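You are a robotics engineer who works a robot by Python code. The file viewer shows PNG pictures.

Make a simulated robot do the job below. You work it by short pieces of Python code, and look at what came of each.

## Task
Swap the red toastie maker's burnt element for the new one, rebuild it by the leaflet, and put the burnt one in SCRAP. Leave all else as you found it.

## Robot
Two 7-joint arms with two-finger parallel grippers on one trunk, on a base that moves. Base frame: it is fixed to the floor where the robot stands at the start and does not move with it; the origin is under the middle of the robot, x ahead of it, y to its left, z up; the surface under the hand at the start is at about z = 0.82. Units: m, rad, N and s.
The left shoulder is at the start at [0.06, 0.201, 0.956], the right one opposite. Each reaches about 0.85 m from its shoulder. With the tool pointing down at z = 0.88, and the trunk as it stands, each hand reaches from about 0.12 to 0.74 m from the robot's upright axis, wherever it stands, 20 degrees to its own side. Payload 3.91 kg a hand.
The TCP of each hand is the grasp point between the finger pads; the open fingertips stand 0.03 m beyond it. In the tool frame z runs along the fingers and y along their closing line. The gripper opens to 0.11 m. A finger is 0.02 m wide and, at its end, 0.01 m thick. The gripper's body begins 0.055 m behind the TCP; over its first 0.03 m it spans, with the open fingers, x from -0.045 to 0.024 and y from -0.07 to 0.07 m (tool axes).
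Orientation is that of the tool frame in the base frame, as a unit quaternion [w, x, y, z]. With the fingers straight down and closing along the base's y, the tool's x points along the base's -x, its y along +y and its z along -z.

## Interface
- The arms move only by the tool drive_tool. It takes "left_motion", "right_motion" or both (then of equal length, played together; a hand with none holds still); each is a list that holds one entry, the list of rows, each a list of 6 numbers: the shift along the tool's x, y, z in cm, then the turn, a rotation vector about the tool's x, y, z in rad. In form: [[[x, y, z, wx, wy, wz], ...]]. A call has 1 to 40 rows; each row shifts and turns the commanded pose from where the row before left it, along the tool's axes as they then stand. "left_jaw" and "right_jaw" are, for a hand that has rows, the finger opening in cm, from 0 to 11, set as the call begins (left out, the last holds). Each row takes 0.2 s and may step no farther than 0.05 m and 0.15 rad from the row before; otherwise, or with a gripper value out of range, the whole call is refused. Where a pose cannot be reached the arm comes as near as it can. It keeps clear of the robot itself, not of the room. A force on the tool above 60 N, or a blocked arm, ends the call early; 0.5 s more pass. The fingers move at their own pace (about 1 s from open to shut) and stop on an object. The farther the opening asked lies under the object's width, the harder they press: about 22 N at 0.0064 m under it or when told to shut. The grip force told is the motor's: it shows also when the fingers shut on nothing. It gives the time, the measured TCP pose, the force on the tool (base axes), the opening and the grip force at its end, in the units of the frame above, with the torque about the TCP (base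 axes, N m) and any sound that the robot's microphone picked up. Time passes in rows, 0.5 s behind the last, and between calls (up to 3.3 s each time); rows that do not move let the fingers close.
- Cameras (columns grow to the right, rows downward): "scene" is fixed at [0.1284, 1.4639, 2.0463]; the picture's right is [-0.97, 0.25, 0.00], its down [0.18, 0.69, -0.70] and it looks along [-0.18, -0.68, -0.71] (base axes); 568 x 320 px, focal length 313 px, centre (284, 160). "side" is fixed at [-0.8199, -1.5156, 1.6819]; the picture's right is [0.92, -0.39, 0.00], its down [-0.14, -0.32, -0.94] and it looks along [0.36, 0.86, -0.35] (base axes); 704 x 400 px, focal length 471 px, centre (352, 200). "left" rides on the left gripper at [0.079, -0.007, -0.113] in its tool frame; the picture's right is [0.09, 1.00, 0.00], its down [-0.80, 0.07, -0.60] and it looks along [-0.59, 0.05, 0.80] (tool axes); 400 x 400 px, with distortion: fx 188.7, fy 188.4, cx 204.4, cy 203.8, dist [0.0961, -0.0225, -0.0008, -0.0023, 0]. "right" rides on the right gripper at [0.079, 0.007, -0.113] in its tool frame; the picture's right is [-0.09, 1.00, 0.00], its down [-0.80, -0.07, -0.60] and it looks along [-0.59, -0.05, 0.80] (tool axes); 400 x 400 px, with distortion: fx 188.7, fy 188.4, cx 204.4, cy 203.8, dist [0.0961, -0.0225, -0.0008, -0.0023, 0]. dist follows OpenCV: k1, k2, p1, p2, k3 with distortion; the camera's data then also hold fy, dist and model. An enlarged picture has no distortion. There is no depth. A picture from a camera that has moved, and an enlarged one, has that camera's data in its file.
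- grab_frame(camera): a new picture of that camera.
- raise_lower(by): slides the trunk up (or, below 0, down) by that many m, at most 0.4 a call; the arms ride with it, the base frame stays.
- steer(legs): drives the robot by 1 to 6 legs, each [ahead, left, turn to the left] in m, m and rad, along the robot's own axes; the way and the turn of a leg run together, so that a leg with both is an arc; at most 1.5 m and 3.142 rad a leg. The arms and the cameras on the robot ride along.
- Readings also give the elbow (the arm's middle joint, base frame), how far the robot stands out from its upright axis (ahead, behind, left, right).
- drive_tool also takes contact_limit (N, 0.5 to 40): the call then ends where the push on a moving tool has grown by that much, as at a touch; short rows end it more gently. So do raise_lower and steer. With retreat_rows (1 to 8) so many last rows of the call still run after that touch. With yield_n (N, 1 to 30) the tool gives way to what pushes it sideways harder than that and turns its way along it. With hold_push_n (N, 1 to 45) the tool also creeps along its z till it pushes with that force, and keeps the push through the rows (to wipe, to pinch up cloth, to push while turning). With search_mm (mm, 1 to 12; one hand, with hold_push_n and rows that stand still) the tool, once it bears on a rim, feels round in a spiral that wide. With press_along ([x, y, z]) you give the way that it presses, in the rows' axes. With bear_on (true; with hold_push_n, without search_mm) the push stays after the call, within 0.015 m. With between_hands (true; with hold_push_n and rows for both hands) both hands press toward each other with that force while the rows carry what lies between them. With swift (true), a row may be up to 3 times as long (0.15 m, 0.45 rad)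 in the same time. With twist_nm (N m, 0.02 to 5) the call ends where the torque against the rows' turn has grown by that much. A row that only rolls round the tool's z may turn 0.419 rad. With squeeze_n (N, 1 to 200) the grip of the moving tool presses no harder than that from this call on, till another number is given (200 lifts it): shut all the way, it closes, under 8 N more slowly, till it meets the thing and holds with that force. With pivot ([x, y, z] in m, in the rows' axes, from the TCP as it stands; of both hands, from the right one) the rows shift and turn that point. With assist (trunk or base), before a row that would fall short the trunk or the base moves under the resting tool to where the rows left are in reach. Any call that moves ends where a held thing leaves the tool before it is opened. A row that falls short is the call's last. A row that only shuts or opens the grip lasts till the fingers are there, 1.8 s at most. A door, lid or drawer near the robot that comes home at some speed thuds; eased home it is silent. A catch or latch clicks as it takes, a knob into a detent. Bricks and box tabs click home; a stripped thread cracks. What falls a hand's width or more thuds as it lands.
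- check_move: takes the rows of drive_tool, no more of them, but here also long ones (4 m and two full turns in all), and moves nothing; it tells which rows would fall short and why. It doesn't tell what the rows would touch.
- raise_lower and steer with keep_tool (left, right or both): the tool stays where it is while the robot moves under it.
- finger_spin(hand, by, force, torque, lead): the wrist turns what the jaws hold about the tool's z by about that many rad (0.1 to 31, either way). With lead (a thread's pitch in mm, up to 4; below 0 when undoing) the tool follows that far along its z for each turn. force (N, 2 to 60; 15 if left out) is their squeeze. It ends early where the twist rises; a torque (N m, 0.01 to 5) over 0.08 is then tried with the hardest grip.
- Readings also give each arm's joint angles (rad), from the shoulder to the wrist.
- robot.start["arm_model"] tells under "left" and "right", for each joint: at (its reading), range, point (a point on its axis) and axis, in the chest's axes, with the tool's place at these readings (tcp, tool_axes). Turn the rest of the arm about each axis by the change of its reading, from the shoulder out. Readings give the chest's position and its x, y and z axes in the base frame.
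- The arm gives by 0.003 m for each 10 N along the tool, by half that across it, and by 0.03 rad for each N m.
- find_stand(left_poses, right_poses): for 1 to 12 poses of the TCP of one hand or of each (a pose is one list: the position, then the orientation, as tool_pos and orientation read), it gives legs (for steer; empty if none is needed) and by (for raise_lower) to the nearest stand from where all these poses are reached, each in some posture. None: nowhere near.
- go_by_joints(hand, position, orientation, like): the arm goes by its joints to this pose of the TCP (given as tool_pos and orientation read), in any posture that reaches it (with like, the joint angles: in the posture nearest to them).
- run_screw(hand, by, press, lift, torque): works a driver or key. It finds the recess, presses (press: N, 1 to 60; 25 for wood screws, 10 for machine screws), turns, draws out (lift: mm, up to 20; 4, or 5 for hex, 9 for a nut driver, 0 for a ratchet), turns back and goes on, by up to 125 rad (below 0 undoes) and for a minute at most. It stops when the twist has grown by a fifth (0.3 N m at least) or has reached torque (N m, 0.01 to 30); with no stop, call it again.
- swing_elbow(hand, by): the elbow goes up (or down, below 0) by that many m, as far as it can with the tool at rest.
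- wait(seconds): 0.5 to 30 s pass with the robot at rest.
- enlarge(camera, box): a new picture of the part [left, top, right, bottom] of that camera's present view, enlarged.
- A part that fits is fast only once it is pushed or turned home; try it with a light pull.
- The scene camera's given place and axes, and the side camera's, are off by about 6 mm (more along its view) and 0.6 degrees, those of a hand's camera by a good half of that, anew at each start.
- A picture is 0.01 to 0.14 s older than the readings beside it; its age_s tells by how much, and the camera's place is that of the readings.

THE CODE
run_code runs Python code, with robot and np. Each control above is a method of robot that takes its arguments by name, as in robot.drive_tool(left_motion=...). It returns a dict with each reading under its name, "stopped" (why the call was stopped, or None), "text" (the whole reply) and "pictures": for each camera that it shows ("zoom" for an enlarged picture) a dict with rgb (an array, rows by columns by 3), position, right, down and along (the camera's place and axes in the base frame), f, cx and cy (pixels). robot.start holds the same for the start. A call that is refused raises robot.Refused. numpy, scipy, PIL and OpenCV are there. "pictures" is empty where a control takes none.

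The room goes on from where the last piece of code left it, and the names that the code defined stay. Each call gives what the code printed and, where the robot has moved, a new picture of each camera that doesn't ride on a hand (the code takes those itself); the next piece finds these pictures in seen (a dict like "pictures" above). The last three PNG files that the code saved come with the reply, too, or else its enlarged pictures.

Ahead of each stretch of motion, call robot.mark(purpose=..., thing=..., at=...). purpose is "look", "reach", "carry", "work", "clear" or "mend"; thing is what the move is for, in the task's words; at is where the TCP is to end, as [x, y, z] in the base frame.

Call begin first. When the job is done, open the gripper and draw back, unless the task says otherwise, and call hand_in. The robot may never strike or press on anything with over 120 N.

Request:
begin()

```text
The code runs in /workdir/runs/start0.
t: 0.0
left_tool_pos: [0.4713, 0.358, 1.007]
left_orientation: [-0.001, 0.0, 1.0, 0.001]
left_ft_force: [0.0, 0.0, 0.0]
left_moment: [0.01, 0.02, -0.02]
left_finger_gap: 0.1096
left_finger_force: 0.1
left_joint angles: [0.093, 0.309, -0.068, 1.351, -0.328, 1.433, -0.119]
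left_elbow: [0.1608, 0.3202, 1.2551]
right_tool_pos: [0.3715, -0.0633, 1.0623]
right_orientation: [0.0, -0.001, 1.0, 0.0]
right_ft_force: [0.1, 0.5, -0.4]
right_moment: [-0.01, 0.03, 0.01]
right_finger_gap: 0.1101
right_finger_force: 0.2
right_joint angles: [-0.606, 0.265, 0.056, 1.569, -0.29, 1.531, 0.705]
right_elbow: [0.1335, -0.266, 1.2801]
trunk travel left (down, up): [-0.4, 0.19]
robot x, y, heading: [-0.0033, -0.0013, 0.006]
stands out: [0.516, 0.287, 0.428, 0.339]
chest position: [0.0027, 0.0013, 0.9561]
chest axes: [[1.0, 0.0, -0.0016], [0.0, 1.0, -0.0006], [0.0016, 0.0006, 1.0]]
at 0 s; pictures: scene, side
```

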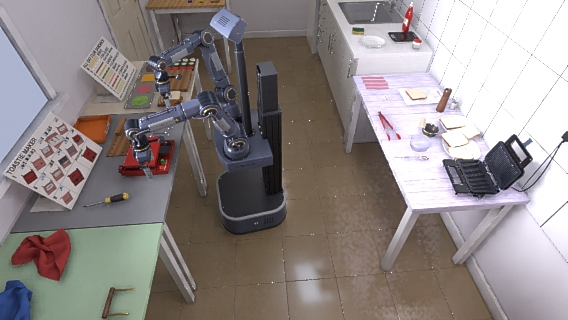

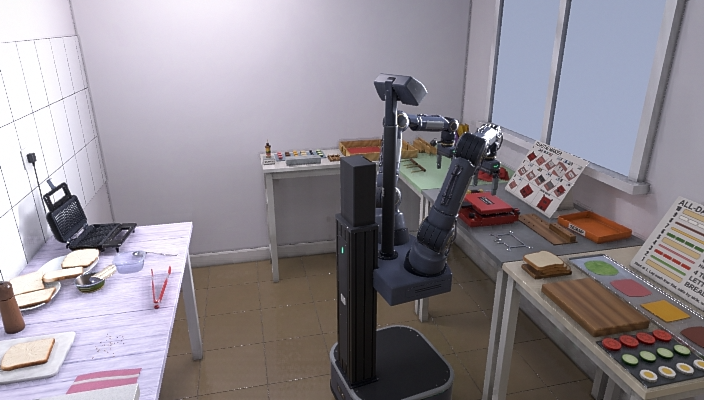

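```python
from PIL import Image
import cv2
def save(p,name,scale=1):
    im=Image.fromarray(p['rgb'])
    if scale!=1: im=im.resize((int(im.width*scale),int(im.height*scale)),Image.LANCZOS)
    im.save(name)
print(robot.start.keys())
for k in ['left','right']:
    r=robot.grab_frame(camera=k)
    p=r['pictures'][k]
    print({a:b for a,b in p.items() if a!='rgb'})
    save(p,k+'.png',2)
r=robot.enlarge(camera='scene',box=[0,100,110,220])
p=r['pictures']['zoom'];print(p['rgb'].shape,{a:b for a,b in p.items() if a!='rgb'})
save(p,'z.png')
```

```text
dict_keys(['stopped', 'text', 't', 'left_tool_pos', 'left_orientation', 'left_ft_force', 'left_moment', 'left_finger_gap', 'left_finger_force', 'left_joint angles', 'left_elbow', 'right_tool_pos', 'right_orientation', 'right_ft_force', 'right_moment', 'right_finger_gap', 'right_finger_force', 'right_joint angles', 'right_elbow', 'trunk travel left (down, up)', 'robot x, y, heading', 'stands out', 'chest position', 'chest axes', 'pictures', 'arm_model'])
{'position': array([0.3926, 0.3519, 1.1198]), 'right': array([-0.0888,  0.996 , -0.0017]), 'down': array([0.8009, 0.0725, 0.5943]), 'along': array([ 0.5921,  0.0514, -0.8043]), 'f': 188.7, 'cx': 204.4, 'cy': 203.8, 'fy': 188.4, 'dist': array([ 0.0961, -0.0225, -0.0008, -0.0023,  0.    ]), 'model': 'radial', 'age_s': 0.025}
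{'position': array([ 0.2923, -0.0554,  1.176 ]), 'right': array([8.760e-02, 9.961e-01, 1.000e-04]), 'down': array([ 0.8007, -0.0705,  0.5949]), 'along': array([ 0.5926, -0.0521, -0.8038]), 'f': 188.7, 'cx': 204.4, 'cy': 203.8, 'fy': 188.4, 'dist': array([ 0.0961, -0.0225, -0.0008, -0.0023,  0.    ]), 'model': 'radial', 'age_s': 0.055}
(320, 568, 3) {'position': array([0.1284, 1.4639, 2.0463]), 'right': array([-0.9684,  0.2495,  0.    ]), 'down': array([ 0.1773,  0.6883, -0.7034]), 'along': array([-0.1755, -0.6812, -0.7108]), 'f': 835.5, 'cx': 757.3, 'cy': 160.0, 'age_s': 0.109}
at 0 s; pictures: left.png, right.png, z.png
```

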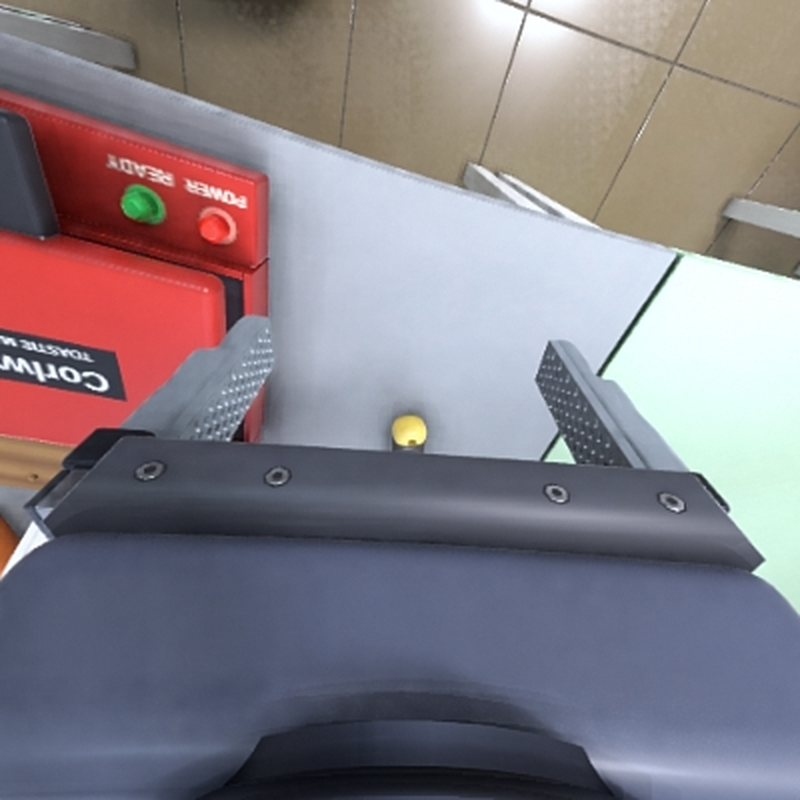

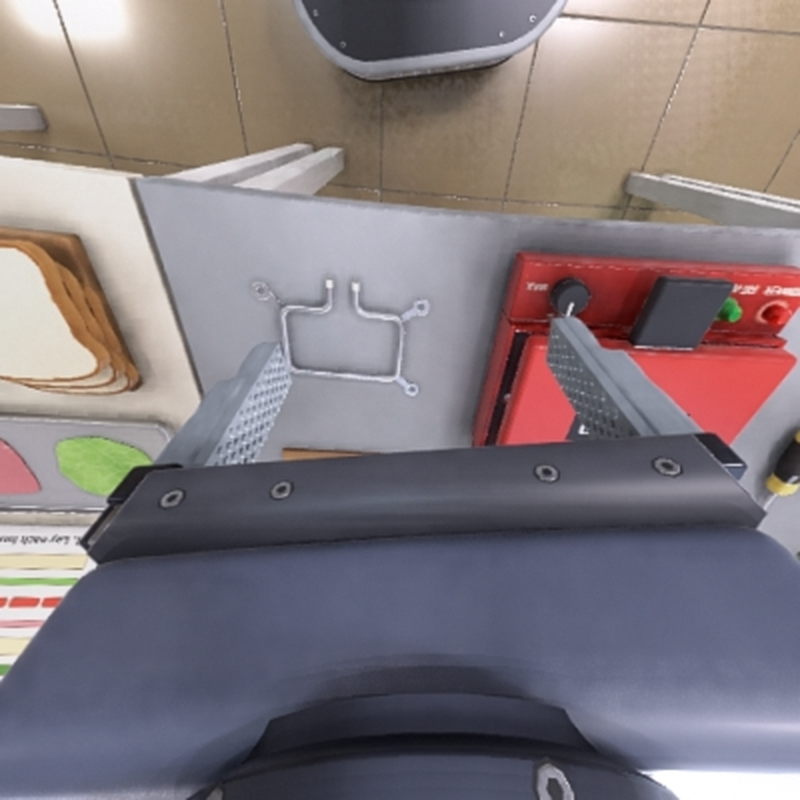

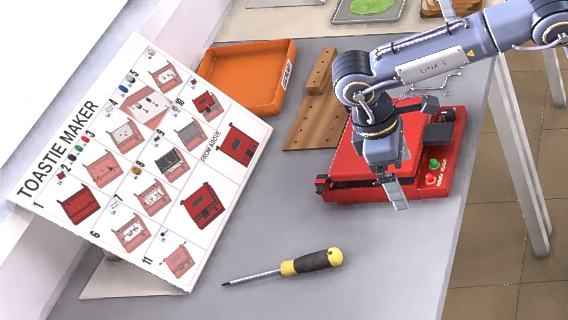

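```python
def zoom(cam,box,name=None,scale=1):
    r=robot.enlarge(camera=cam,box=box)
    p=r['pictures']['zoom']
    if name: save(p,name,scale)
    return p
z1=zoom('scene',[0,108,105,168],'a.png',2)
z2=zoom('scene',[0,152,105,212],'b.png',2)
z3=zoom('side',[490,135,610,220],'c.png',2)
print(z1['f'],z3['f'],z3['rgb'].shape)
```

```text
1671.1 2215.7 (400, 704, 3)
at 0 s; pictures: a.png, b.png, c.png
```

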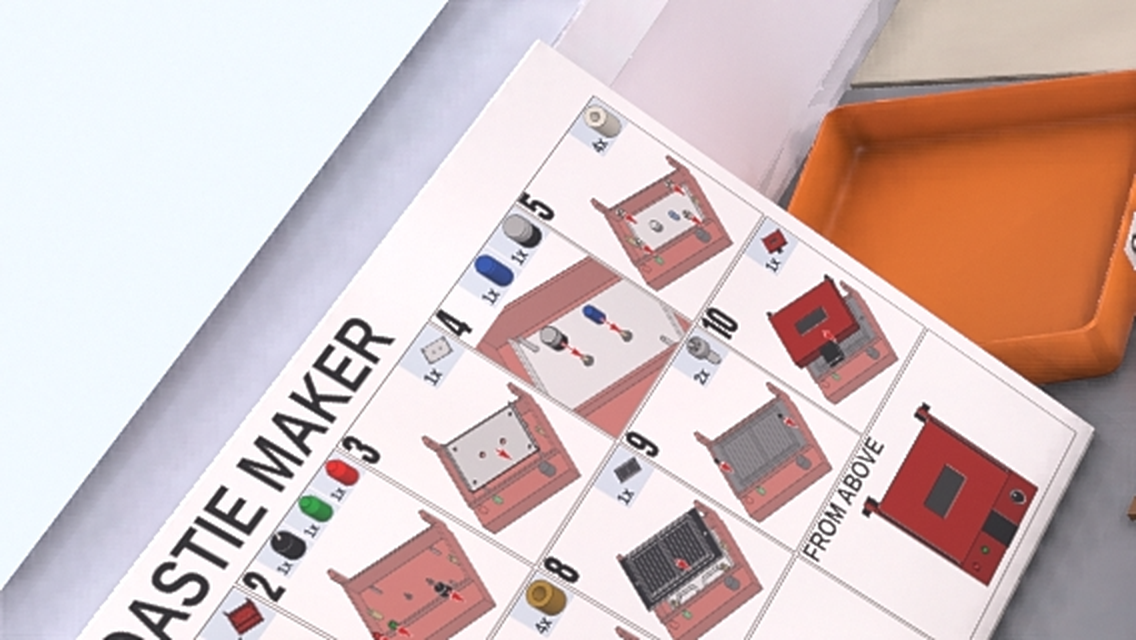

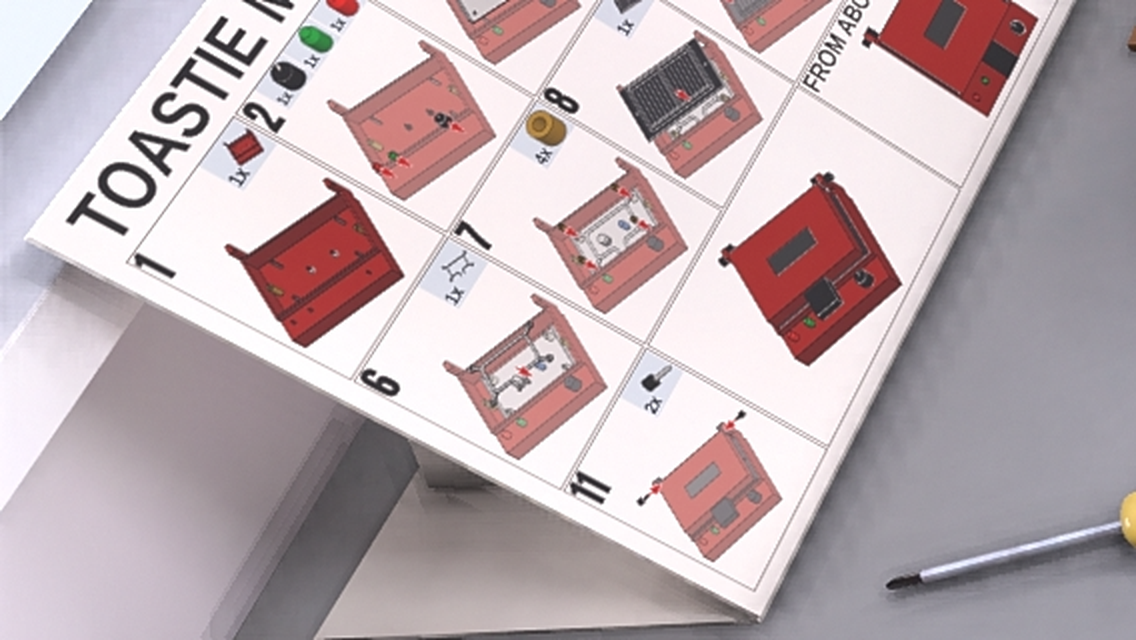

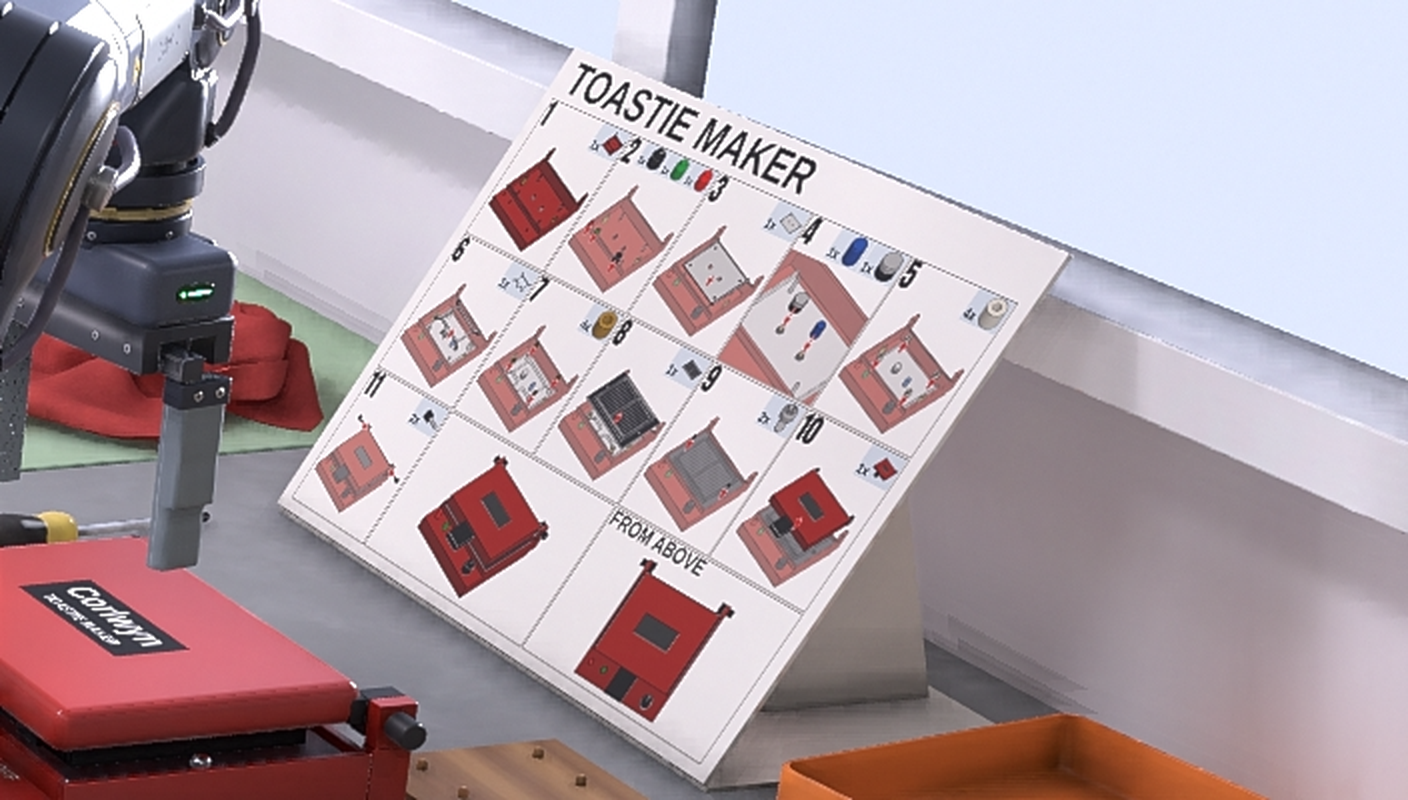

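```python
def mosaic(cam,box,S=6,n=1):
    base=robot.start['pictures'][cam]
    H,W=base['rgb'].shape[:2]
    w,h=W/S,H/S
    out=np.zeros((int((box[3]-box[1])*S),int((box[2]-box[0])*S),3),np.float32); cnt=np.zeros(out.shape[:2],np.float32)
    xs=np.arange(box[0],box[2]-2,w-4); ys=np.arange(box[1],box[3]-2,h-4)
    for x in xs:
        for y in ys:
          for _ in range(n):
            x0=min(x,W-w);y0=min(y,H-h)
            p=zoom(cam,[float(x0),float(y0),float(x0+w),float(y0+h)])
            s=p['f']/base['f']
            # out pixel u' = S*(u-box0); u=(uz-cxz)/s+cx
            M=np.array([[S/s,0,S*(base['cx']-p['cx']/s-box[0])],[0,S/s,S*(base['cy']-p['cy']/s-box[1])]])
            im=cv2.warpAffine(p['rgb'].astype(np.float32),M,(out.shape[1],out.shape[0]),flags=cv2.INTER_CUBIC,borderMode=cv2.BORDER_REPLICATE)
            m=cv2.warpAffine(np.ones(p['rgb'].shape[:2],np.float32),M,(out.shape[1],out.shape[0]),flags=cv2.INTER_NEAREST)
            out+=im*m[...,None];cnt+=m
    out=np.clip(out/np.maximum(cnt,1)[...,None],0,255).astype(np.uint8)
    return dict(rgb=out,position=base['position'],right=base['right'],down=base['down'],along=base['along'],f=base['f']*S,cx=S*(base['cx']-box[0]),cy=S*(base['cy']-box[1]))
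mL=mosaic('scene',[0,108,108,214],n=3)
def c_from(p,uv):
    s=p['f']/313
    return np.array([(uv[0]/2-p['cx'])/s+284,(uv[1]/2-p['cy'])/s+160])
TL=c_from(z2,(25,240));TR=c_from(z1,(540,40));BR=c_from(z1,(1093,430));BL=c_from(z2,(760,622))
src=np.float32([(q-[0,108])*6 for q in (TL,TR,BR,BL)])
Hm=cv2.getPerspectiveTransform(src,np.float32([[0,0],[2000,0],[2000,1600],[0,1600]]))
R=cv2.warpPerspective(mL['rgb'],Hm,(2000,1600),flags=cv2.INTER_CUBIC)
Image.fromarray(R).resize((1400,1120),Image.LANCZOS).save('a.png')
Image.fromarray(R[600:1150,0:1250]).save('b.png')
```

```text
at 0 s; pictures: a.png, b.png
```

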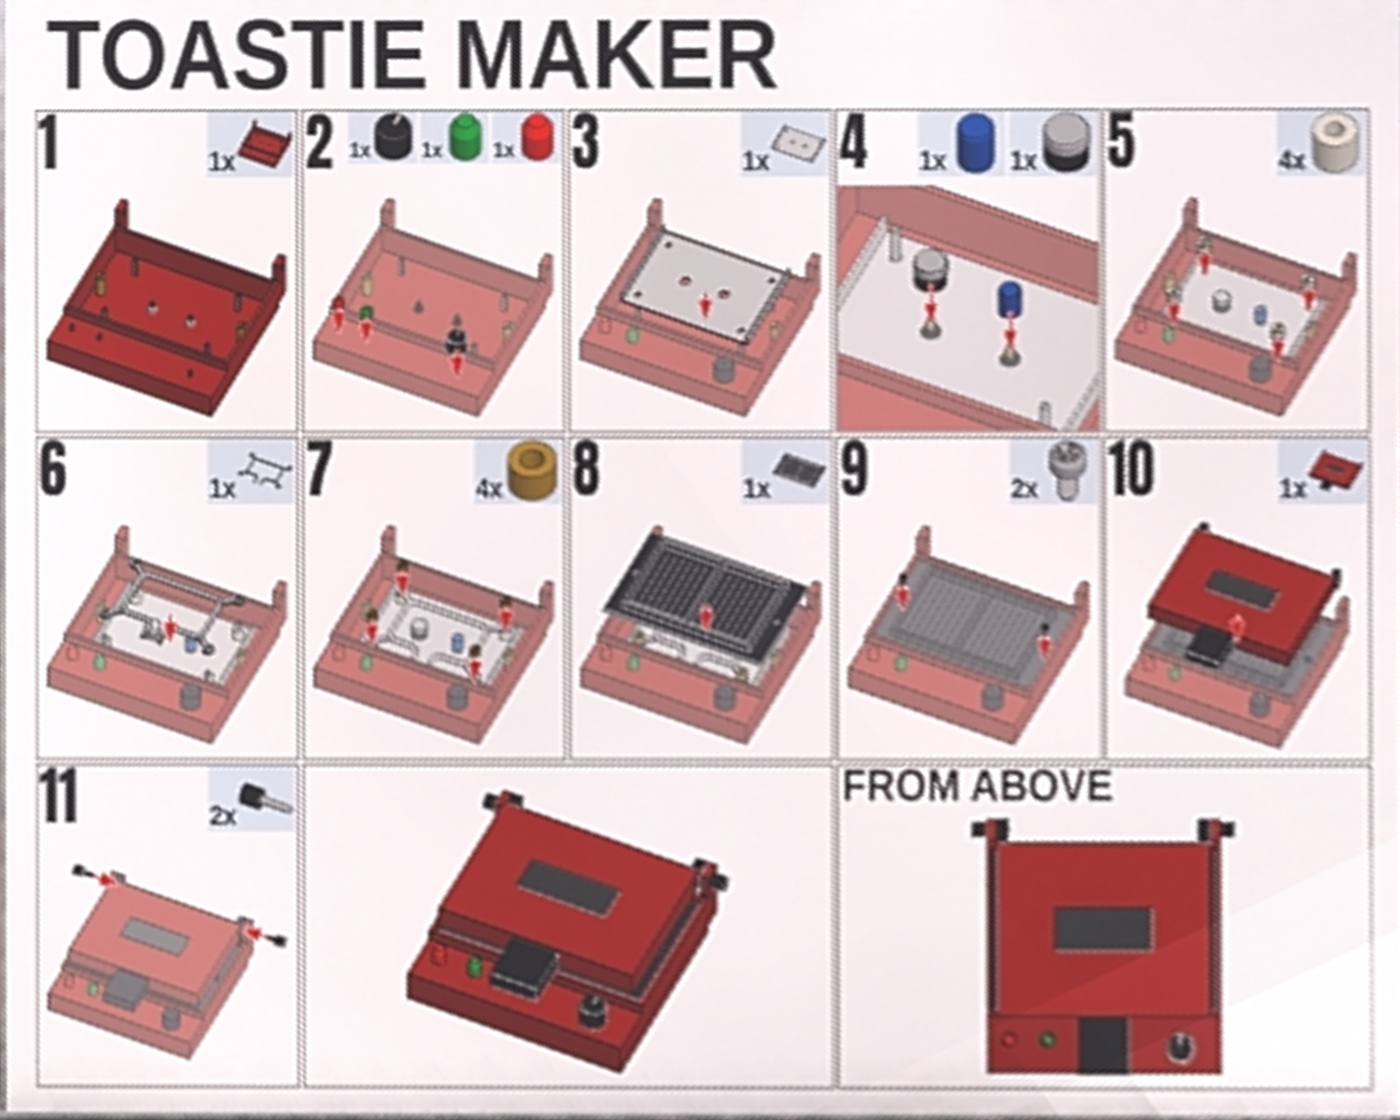

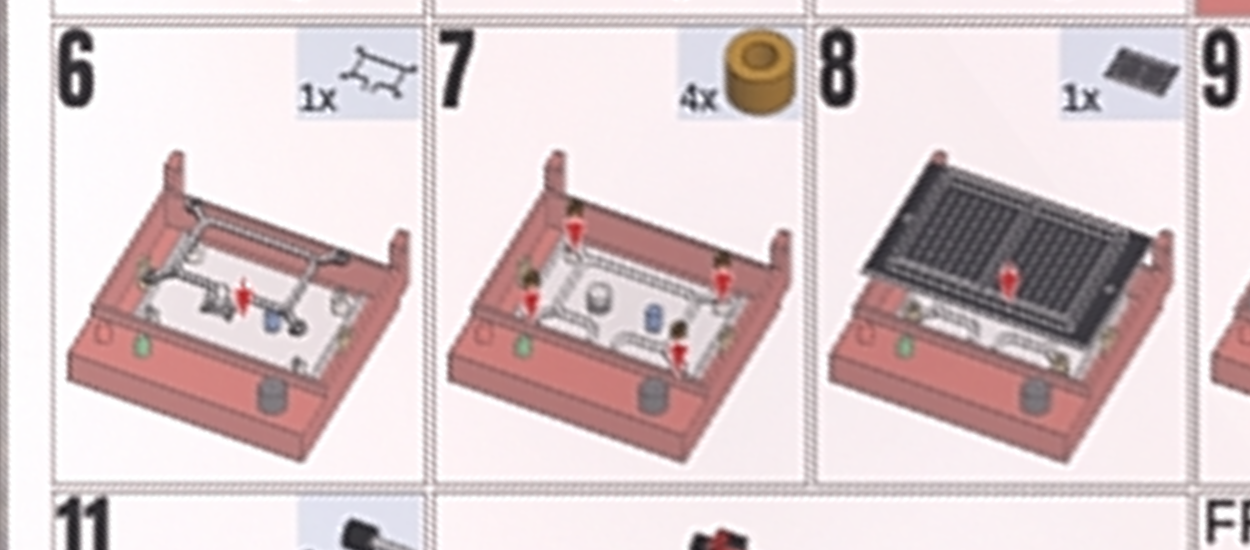

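```python
mS=mosaic('scene',[60,100,200,220],n=2)
save(mS,'a.png',1.6)
mD=mosaic('side',[440,180,650,265],n=2)
save(mD,'b.png',1.2)
```

```text
at 0 s; pictures: a.png, b.png
```

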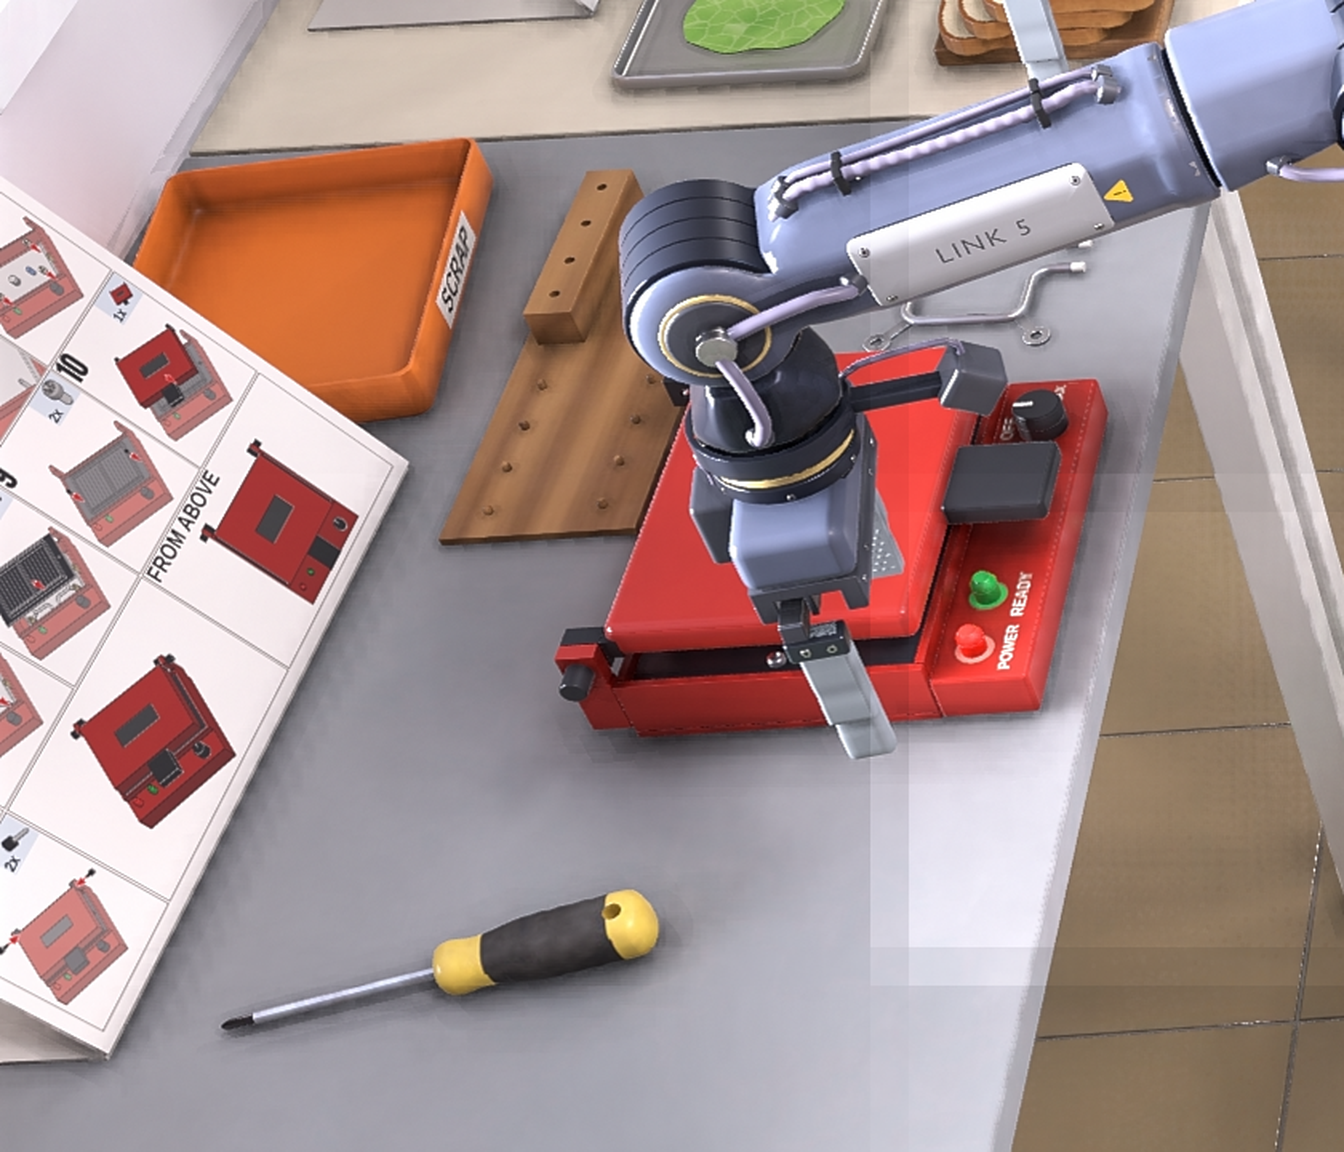

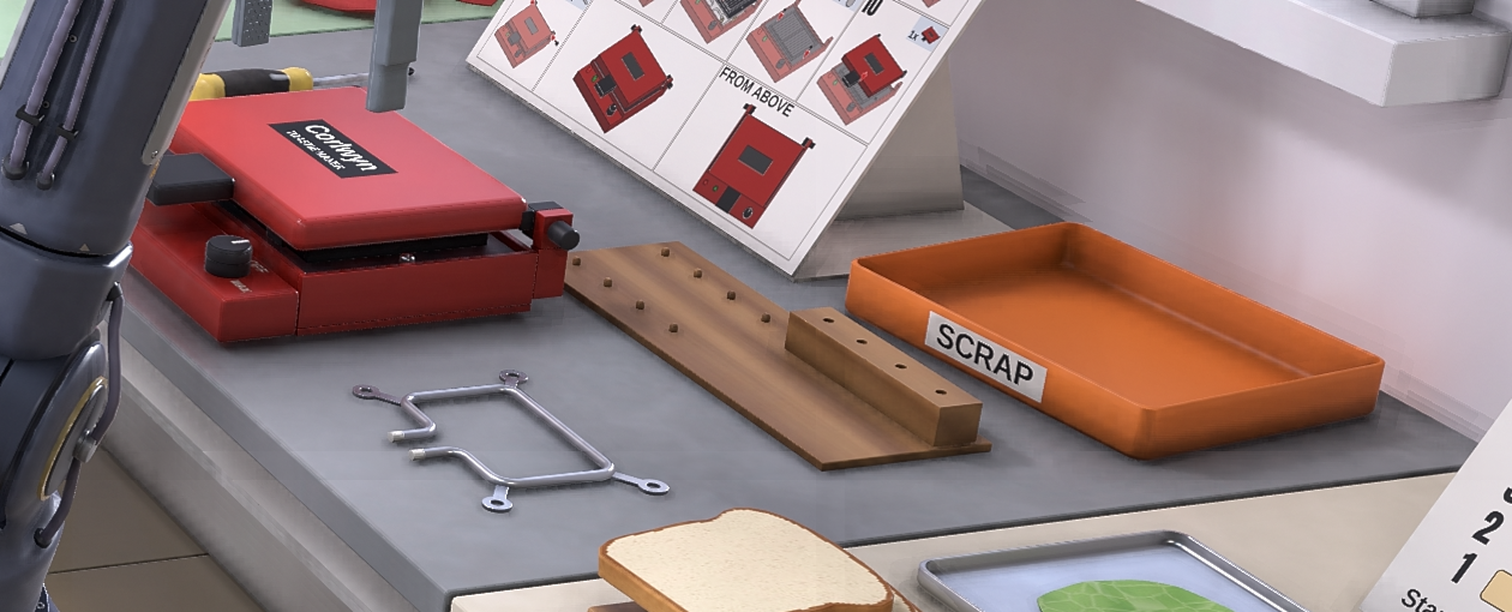

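```python
zr1=zoom('right',[110,110,230,230],'a.png',2)
zr2=zoom('right',[230,100,400,270],'b.png',2.5)
zl1=zoom('left',[0,30,200,230],'c.png',2.5)
for z in (zr1,zr2,zl1): print({a:b for a,b in z.items() if a!='rgb'}, z['rgb'].shape)
print(robot.start['arm_model'])
print(robot.start['text'])
```

```text
{'position': array([ 0.2923, -0.0554,  1.176 ]), 'right': array([8.760e-02, 9.961e-01, 1.000e-04]), 'down': array([ 0.8007, -0.0705,  0.5949]), 'along': array([ 0.5926, -0.0521, -0.8038]), 'f': 639.8, 'cx': 312.6, 'cy': 311.0, 'age_s': 0.055} (400, 400, 3)
{'position': array([ 0.2923, -0.0554,  1.176 ]), 'right': array([8.760e-02, 9.961e-01, 1.000e-04]), 'down': array([ 0.8007, -0.0705,  0.5949]), 'along': array([ 0.5926, -0.0521, -0.8038]), 'f': 452.7, 'cx': -50.5, 'cy': 242.6, 'age_s': 0.055} (400, 400, 3)
{'position': array([0.3926, 0.3519, 1.1198]), 'right': array([-0.0888,  0.996 , -0.0017]), 'down': array([0.8009, 0.0725, 0.5943]), 'along': array([ 0.5921,  0.0514, -0.8043]), 'f': 396.9, 'cx': 400.9, 'cy': 344.7, 'age_s': 0.025} (400, 400, 3)
{'left': {'at': [0.09215, 0.30805, -0.06754, 1.35176, -0.32812, 1.43292, -0.11868], 'range': [[-2.25147, 2.25147], [-1.46608, 2.05949], [-2.56563, 2.56563], [0.03491, 2.6529], [-2.86234, 2.86234], [-2.00713, 2.00713], [-3.00197, 3.00197]], 'point': [[0.0587, 0.1458, -0.1508], [0.0585, 0.2009, 0.0004], [0.089, 0.2366, 0.0903], [0.1601, 0.32, 0.3], [0.2583, 0.3317, 0.2865], [0.4671, 0.3566, 0.2578], [0.4672, 0.3566, 0.1878]], 'axis': [[-0.0015, 0.3424, 0.9396], [-0.0915, 0.9356, -0.3411], [-0.3006, -0.3525, -0.8863], [-0.1553, 0.9349, -0.3191], [-0.9839, -0.1174, 0.1351], [-0.1184, 0.993, 0.0003], [-0.0023, -0.0006, 1.0]], 'slides': [False, False, False, False, False, False, False], 'tcp': [0.4675, 0.3567, 0.0528], 'tool_axes':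 [[-1.0, -0.0001, -0.0023], [-0.0001, 1.0, 0.0006], [0.0023, 0.0006, -1.0]]}, 'right': {'at': [-0.60615, 0.26494, 0.0562, 1.56835, -0.2892, 1.531, 0.70599], 'range': [[-2.25147, 2.25147], [-1.46608, 2.05949], [-2.56563, 2.56563], [0.03491, 2.6529], [-2.86234, 2.86234], [-2.00713, 2.00713], [-3.00197, 3.00197]], 'point': [[0.0587, -0.1467, -0.151], [0.0585, -0.202, 0.0002], [0.0802, -0.2214, 0.0973], [0.1307, -0.2666, 0.324], [0.2067, -0.2019, 0.3202], [0.368, -0.0644, 0.3122], [0.3682, -0.0643, 0.2422]], 'axis': [[0.0015, 0.3434, -0.9392], [-0.5702, 0.7719, 0.2814], [0.2137, -0.1913, 0.958], [-0.6139, 0.7365, 0.2841], [0.7605, 0.6483, -0.0377], [-0.6488, 0.761, -0.001], [0.0022, 0.0006, -1.0]], 'slides': [False, False, False, False, False, False, False], 'tcp': [0.3685, -0.0642, 0.1072], 'tool_axes': [[-1.0, -0.0001, -0.0022], [-0.0001, 1.0, 0.0006], [0.0022, 0.0006, -1.0]]}}
t: 0.0
left_tool_pos: [0.4713, 0.358, 1.007]
left_orientation: [-0.001, 0.0, 1.0, 0.001]
left_ft_force: [0.0, 0.0, 0.0]
left_moment: [0.01, 0.02, -0.02]
left_finger_gap: 0.1096
left_finger_force: 0.1
left_joint angles: [0.093, 0.309, -0.068, 1.351, -0.328, 1.433, -0.119]
left_elbow: [0.1608, 0.3202, 1.2551]
right_tool_pos: [0.3715, -0.0633, 1.0623]
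right_orientation: [0.0, -0.001, 1.0, 0.0]
right_ft_force: [0.1, 0.5, -0.4]
right_moment: [-0.01, 0.03, 0.01]
right_finger_gap: 0.1101
right_finger_force: 0.2
right_joint angles: [-0.606, 0.265, 0.056, 1.569, -0.29, 1.531, 0.705]
right_elbow: [0.1335, -0.266, 1.2801]
trunk travel left (down, up): [-0.4, 0.19]
robot x, y, heading: [-0.0033, -0.0013, 0.006]
stands out: [0.516, 0.287, 0.428, 0.339]
chest position: [0.0027, 0.0013, 0.9561]
chest axes: [[1.0, 0.0, -0.0016], [0.0, 1.0, -0.0006], [0.0016, 0.0006, 1.0]]
at 0 s; pictures: a.png, b.png, c.png
```

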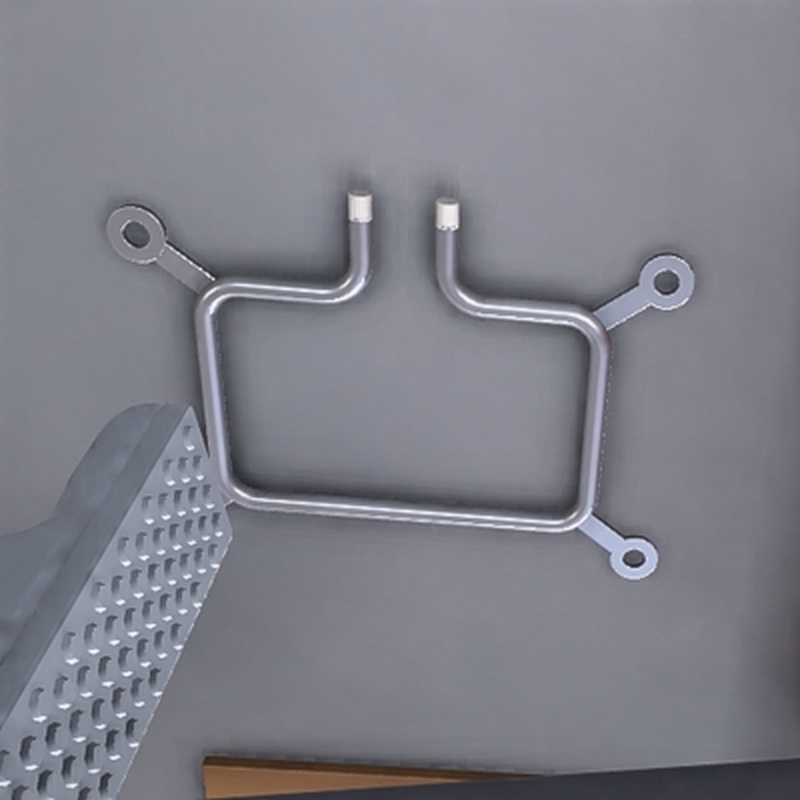

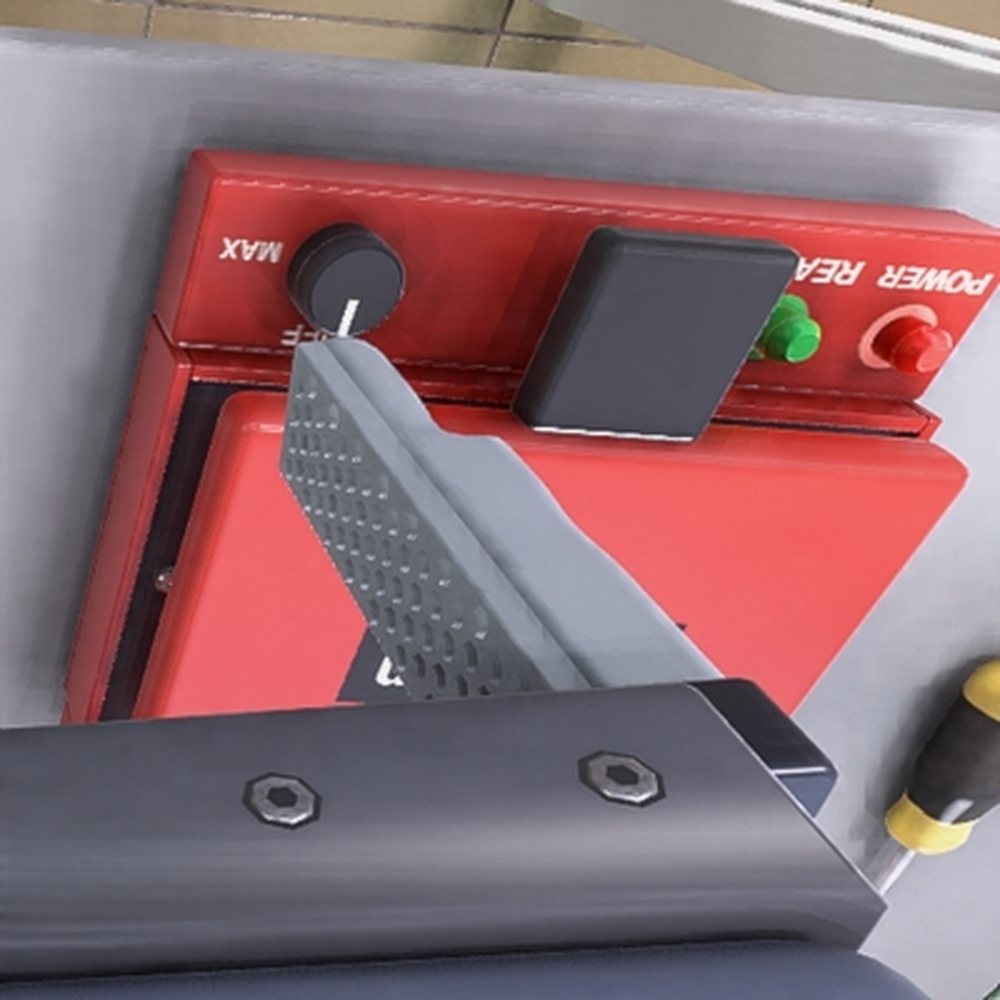

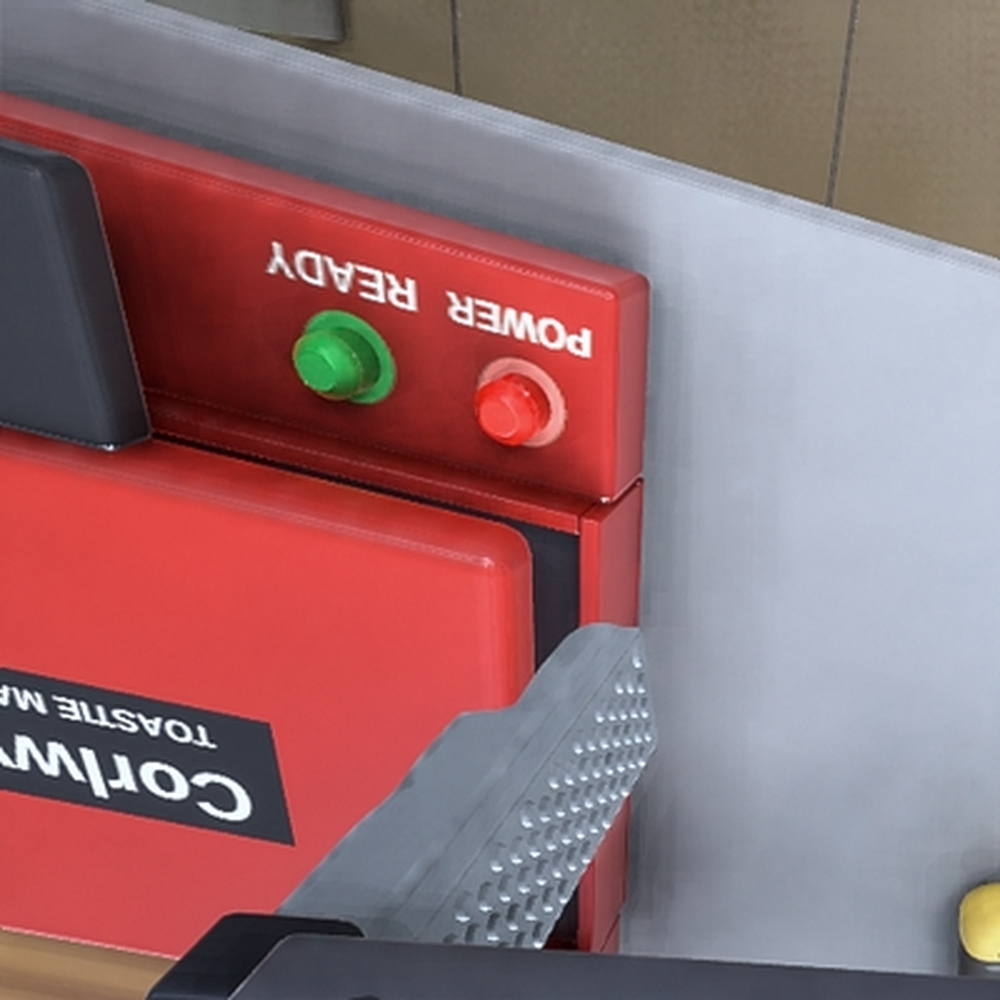

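```python
from scipy.spatial.transform import Rotation as Rot
from scipy.optimize import least_squares
np.set_printoptions(precision=4,suppress=True,linewidth=150)
def ray(p,uv,s=1):
    u=(uv[0]+0.5)/s-0.5; v=(uv[1]+0.5)/s-0.5
    if 'dist' in p:
        K=np.array([[p['f'],0,p['cx']],[0,p['fy'],p['cy']],[0,0,1]])
        x,y=cv2.undistortPoints(np.array([[[u,v]]],float),K,np.array(p['dist']))[0,0]
    else:
        x=(u-p['cx'])/p['f'];y=(v-p['cy'])/p['f']
    d=x*np.array(p['right'])+y*np.array(p['down'])+np.array(p['along'])
    return np.array(p['position']),d/np.linalg.norm(d)
def onz(p,uv,z,s=1):
    o,d=ray(p,uv,s);return o+d*(z-o[2])/d[2]
def tri(rs):
    A=np.zeros((3,3));b=np.zeros(3)
    for o,d in rs:
        M=np.eye(3)-np.outer(d,d);A+=M;b+=M@o
    x=np.linalg.solve(A,b)
    return x,[round(1000*np.linalg.norm(np.cross(x-o,d)),1) for o,d in rs]
views={'S':(mS,1.6),'D':(mD,1.2),'r1':(zr1,2),'r2':(zr2,2.5),'l1':(zl1,2.5)}
obs={'ringA':{'r1':(667,281),'S':(1036,335),'D':(365,391)},
'ringB':{'r1':(634,557),'S':(876,342),'D':(513,376)},
'ringC':{'r1':(136,234),'D':(497,503)},
'knob':{'r2':(352,288),'S':(1037,405),'D':(229,243)},
'green':{'r2':(800,346),'l1':(322,368),'S':(984,579)},
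'red':{'r2':(931,355),'l1':(498,415),'S':(969,634)},
'scrR':{'r2':(165,578),'D':(407,258)},
'pegF1':{'S':(541,383),'D':(765,316)},'pegF4':{'S':(488,510),'D':(665,250)},
'pegN1':{'S':(651,379),'D':(673,326)},'pegN4':{'S':(603,502),'D':(576,259)},
'h1':{'S':(601,187),'D':(940,391)},'h4':{'S':(554,294),'D':(828,320)},
'boardFL':{'S':(442,541),'D':(680,242)},
'tray1':{'S':(472,140),'D':(1148,412)},'tray2':{'S':(170,175),'D':(1382,358)},'tray3':{'S':(410,372),'D':(853,260)},
'leafBR':{'S':(408,463),'D':(792,276)},'leafBL':{'S':(107,1056),'D':(468,64)},
'lidRF':{'r2':(235,410),'D':(300,222)},
}
for k,o in obs.items():
    print(k,*tri([ray(views[v][0],uv,views[v][1]) for v,uv in o.items()]))
```

```text
ringA [ 0.4348 -0.0602  0.8376] [np.float64(8.9), np.float64(6.7), np.float64(3.4)]
ringB [ 0.5292 -0.0777  0.8361] [np.float64(11.1), np.float64(7.8), np.float64(3.7)]
ringC [ 0.4087 -0.2036  0.8312] [np.float64(6.2), np.float64(6.2)]
knob [0.4216 0.0602 0.8863] [np.float64(8.3), np.float64(5.8), np.float64(2.7)]
green [0.4509 0.1962 0.8758] [np.float64(5.1), np.float64(6.4), np.float64(9.3)]
red [0.4576 0.2351 0.8755] [np.float64(5.6), np.float64(5.2), np.float64(8.9)]
scrR [0.5188 0.0177 0.8749] [np.float64(7.3), np.float64(7.3)]
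pegF1 [ 0.7245 -0.0835  0.8457] [np.float64(1.7), np.float64(1.7)]
pegF4 [0.7427 0.0234 0.8454] [np.float64(0.5), np.float64(0.5)]
pegN1 [ 0.6617 -0.0724  0.8449] [np.float64(1.3), np.float64(1.3)]
pegN4 [0.6791 0.0335 0.8457] [np.float64(0.7), np.float64(0.7)]
h1 [ 0.6975 -0.2421  0.8678] [np.float64(2.4), np.float64(2.4)]
h4 [ 0.7153 -0.1396  0.8674] [np.float64(1.8), np.float64(1.8)]
boardFL [0.7681 0.0376 0.8409] [np.float64(0.4), np.float64(0.4)]
tray1 [ 0.7812 -0.3109  0.8695] [np.float64(3.0), np.float64(3.0)]
tray2 [ 0.9602 -0.3157  0.8729] [np.float64(2.2), np.float64(2.2)]
tray3 [ 0.7896 -0.0826  0.871 ] [np.float64(0.1), np.float64(0.1)]
leafBR [ 0.7944 -0.0343  0.8415] [np.float64(1.1), np.float64(1.1)]
leafBL [0.8783 0.3766 0.8394] [np.float64(0.8), np.float64(0.8)]
lidRF [0.4385 0.0227 0.9114] [np.float64(6.3), np.float64(6.3)]
at 0 s; pictures: none, as the robot has not moved
```

```python
def Rq(q): return Rot.from_quat([q[1],q[2],q[3],q[0]]).as_matrix()
def qR(R):
    q=Rot.from_matrix(R).as_quat(); return [float(q[3]),float(q[0]),float(q[1]),float(q[2])]
def proj(p,X,s=1):
    X=np.atleast_2d(X)-np.array(p['position'])
    x=X@p['right']/(X@p['along']);y=X@p['down']/(X@p['along'])
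    if 'dist' in p:
        k1,k2,p1,p2,k3=p['dist'];r2=x*x+y*y;c=1+k1*r2+k2*r2*r2
        x,y=x*c+2*p1*x*y+p2*(r2+2*x*x),y*c+p1*(r2+2*y*y)+2*p2*x*y
    u=p['f']*x+p['cx'];v=p.get('fy',p['f'])*y+p['cy']
    return np.c_[(u+.5)*s-.5,(v+.5)*s-.5]
st=robot.start
def tips(h,st):
    R=Rq(st[h+'_orientation']);t=np.array(st[h+'_tool_pos']);g=st[h+'_finger_gap']/2
    return np.array([t+R@[x,sy*y,0.03] for sy in(-1,1) for y in (g,g+0.01) for x in (0.01,-0.01)])
def draw(p,pts,s,col=(0,255,0),im=None):
    if im is None: im=np.array(Image.fromarray(p['rgb']).resize((int(p['rgb'].shape[1]*s),int(p['rgb'].shape[0]*s)),Image.LANCZOS))
    for u,v in proj(p,pts,s):
        if abs(u)<1e4 and abs(v)<1e4: cv2.drawMarker(im,(int(round(u)),int(round(v))),col,cv2.MARKER_CROSS,9,1)
    return im
fz={}
ims=[]
for h in ('left','right'):
    row=[]
    for i,box in enumerate(([95,145,165,215],[245,145,315,215])):
        z=zoom(h,box);fz[h,i]=z
        row.append(draw(z,tips(h,st),1.5))
        print(h,i,proj(z,tips(h,st),1.5)[4*i:4*i+4].round(1).tolist())
    ims.append(np.hstack(row))
Image.fromarray(np.vstack(ims)).save('a.png')
allt=np.vstack([tips('left',st),tips('right',st)])
Image.fromarray(draw(mS,allt,1.6)).save('b.png')
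mD2=mosaic('side',[425,150,540,215])
Image.fromarray(draw(mD2,allt,2)).save('c.png')
```

```text
left 0 [[347.4, 145.6], [371.6, 330.1], [238.6, 136.5], [270.7, 322.2]]
left 1 [[224.8, 241.3], [168.4, 412.8], [325.3, 249.7], [262.1, 420.1]]
right 0 [[347.8, 241.9], [404.9, 412.6], [248.1, 250.1], [311.9, 419.7]]
right 1 [[221.5, 147.7], [199.0, 330.8], [329.5, 138.8], [299.2, 323.1]]
at 0 s; pictures: a.png, b.png, c.png
```

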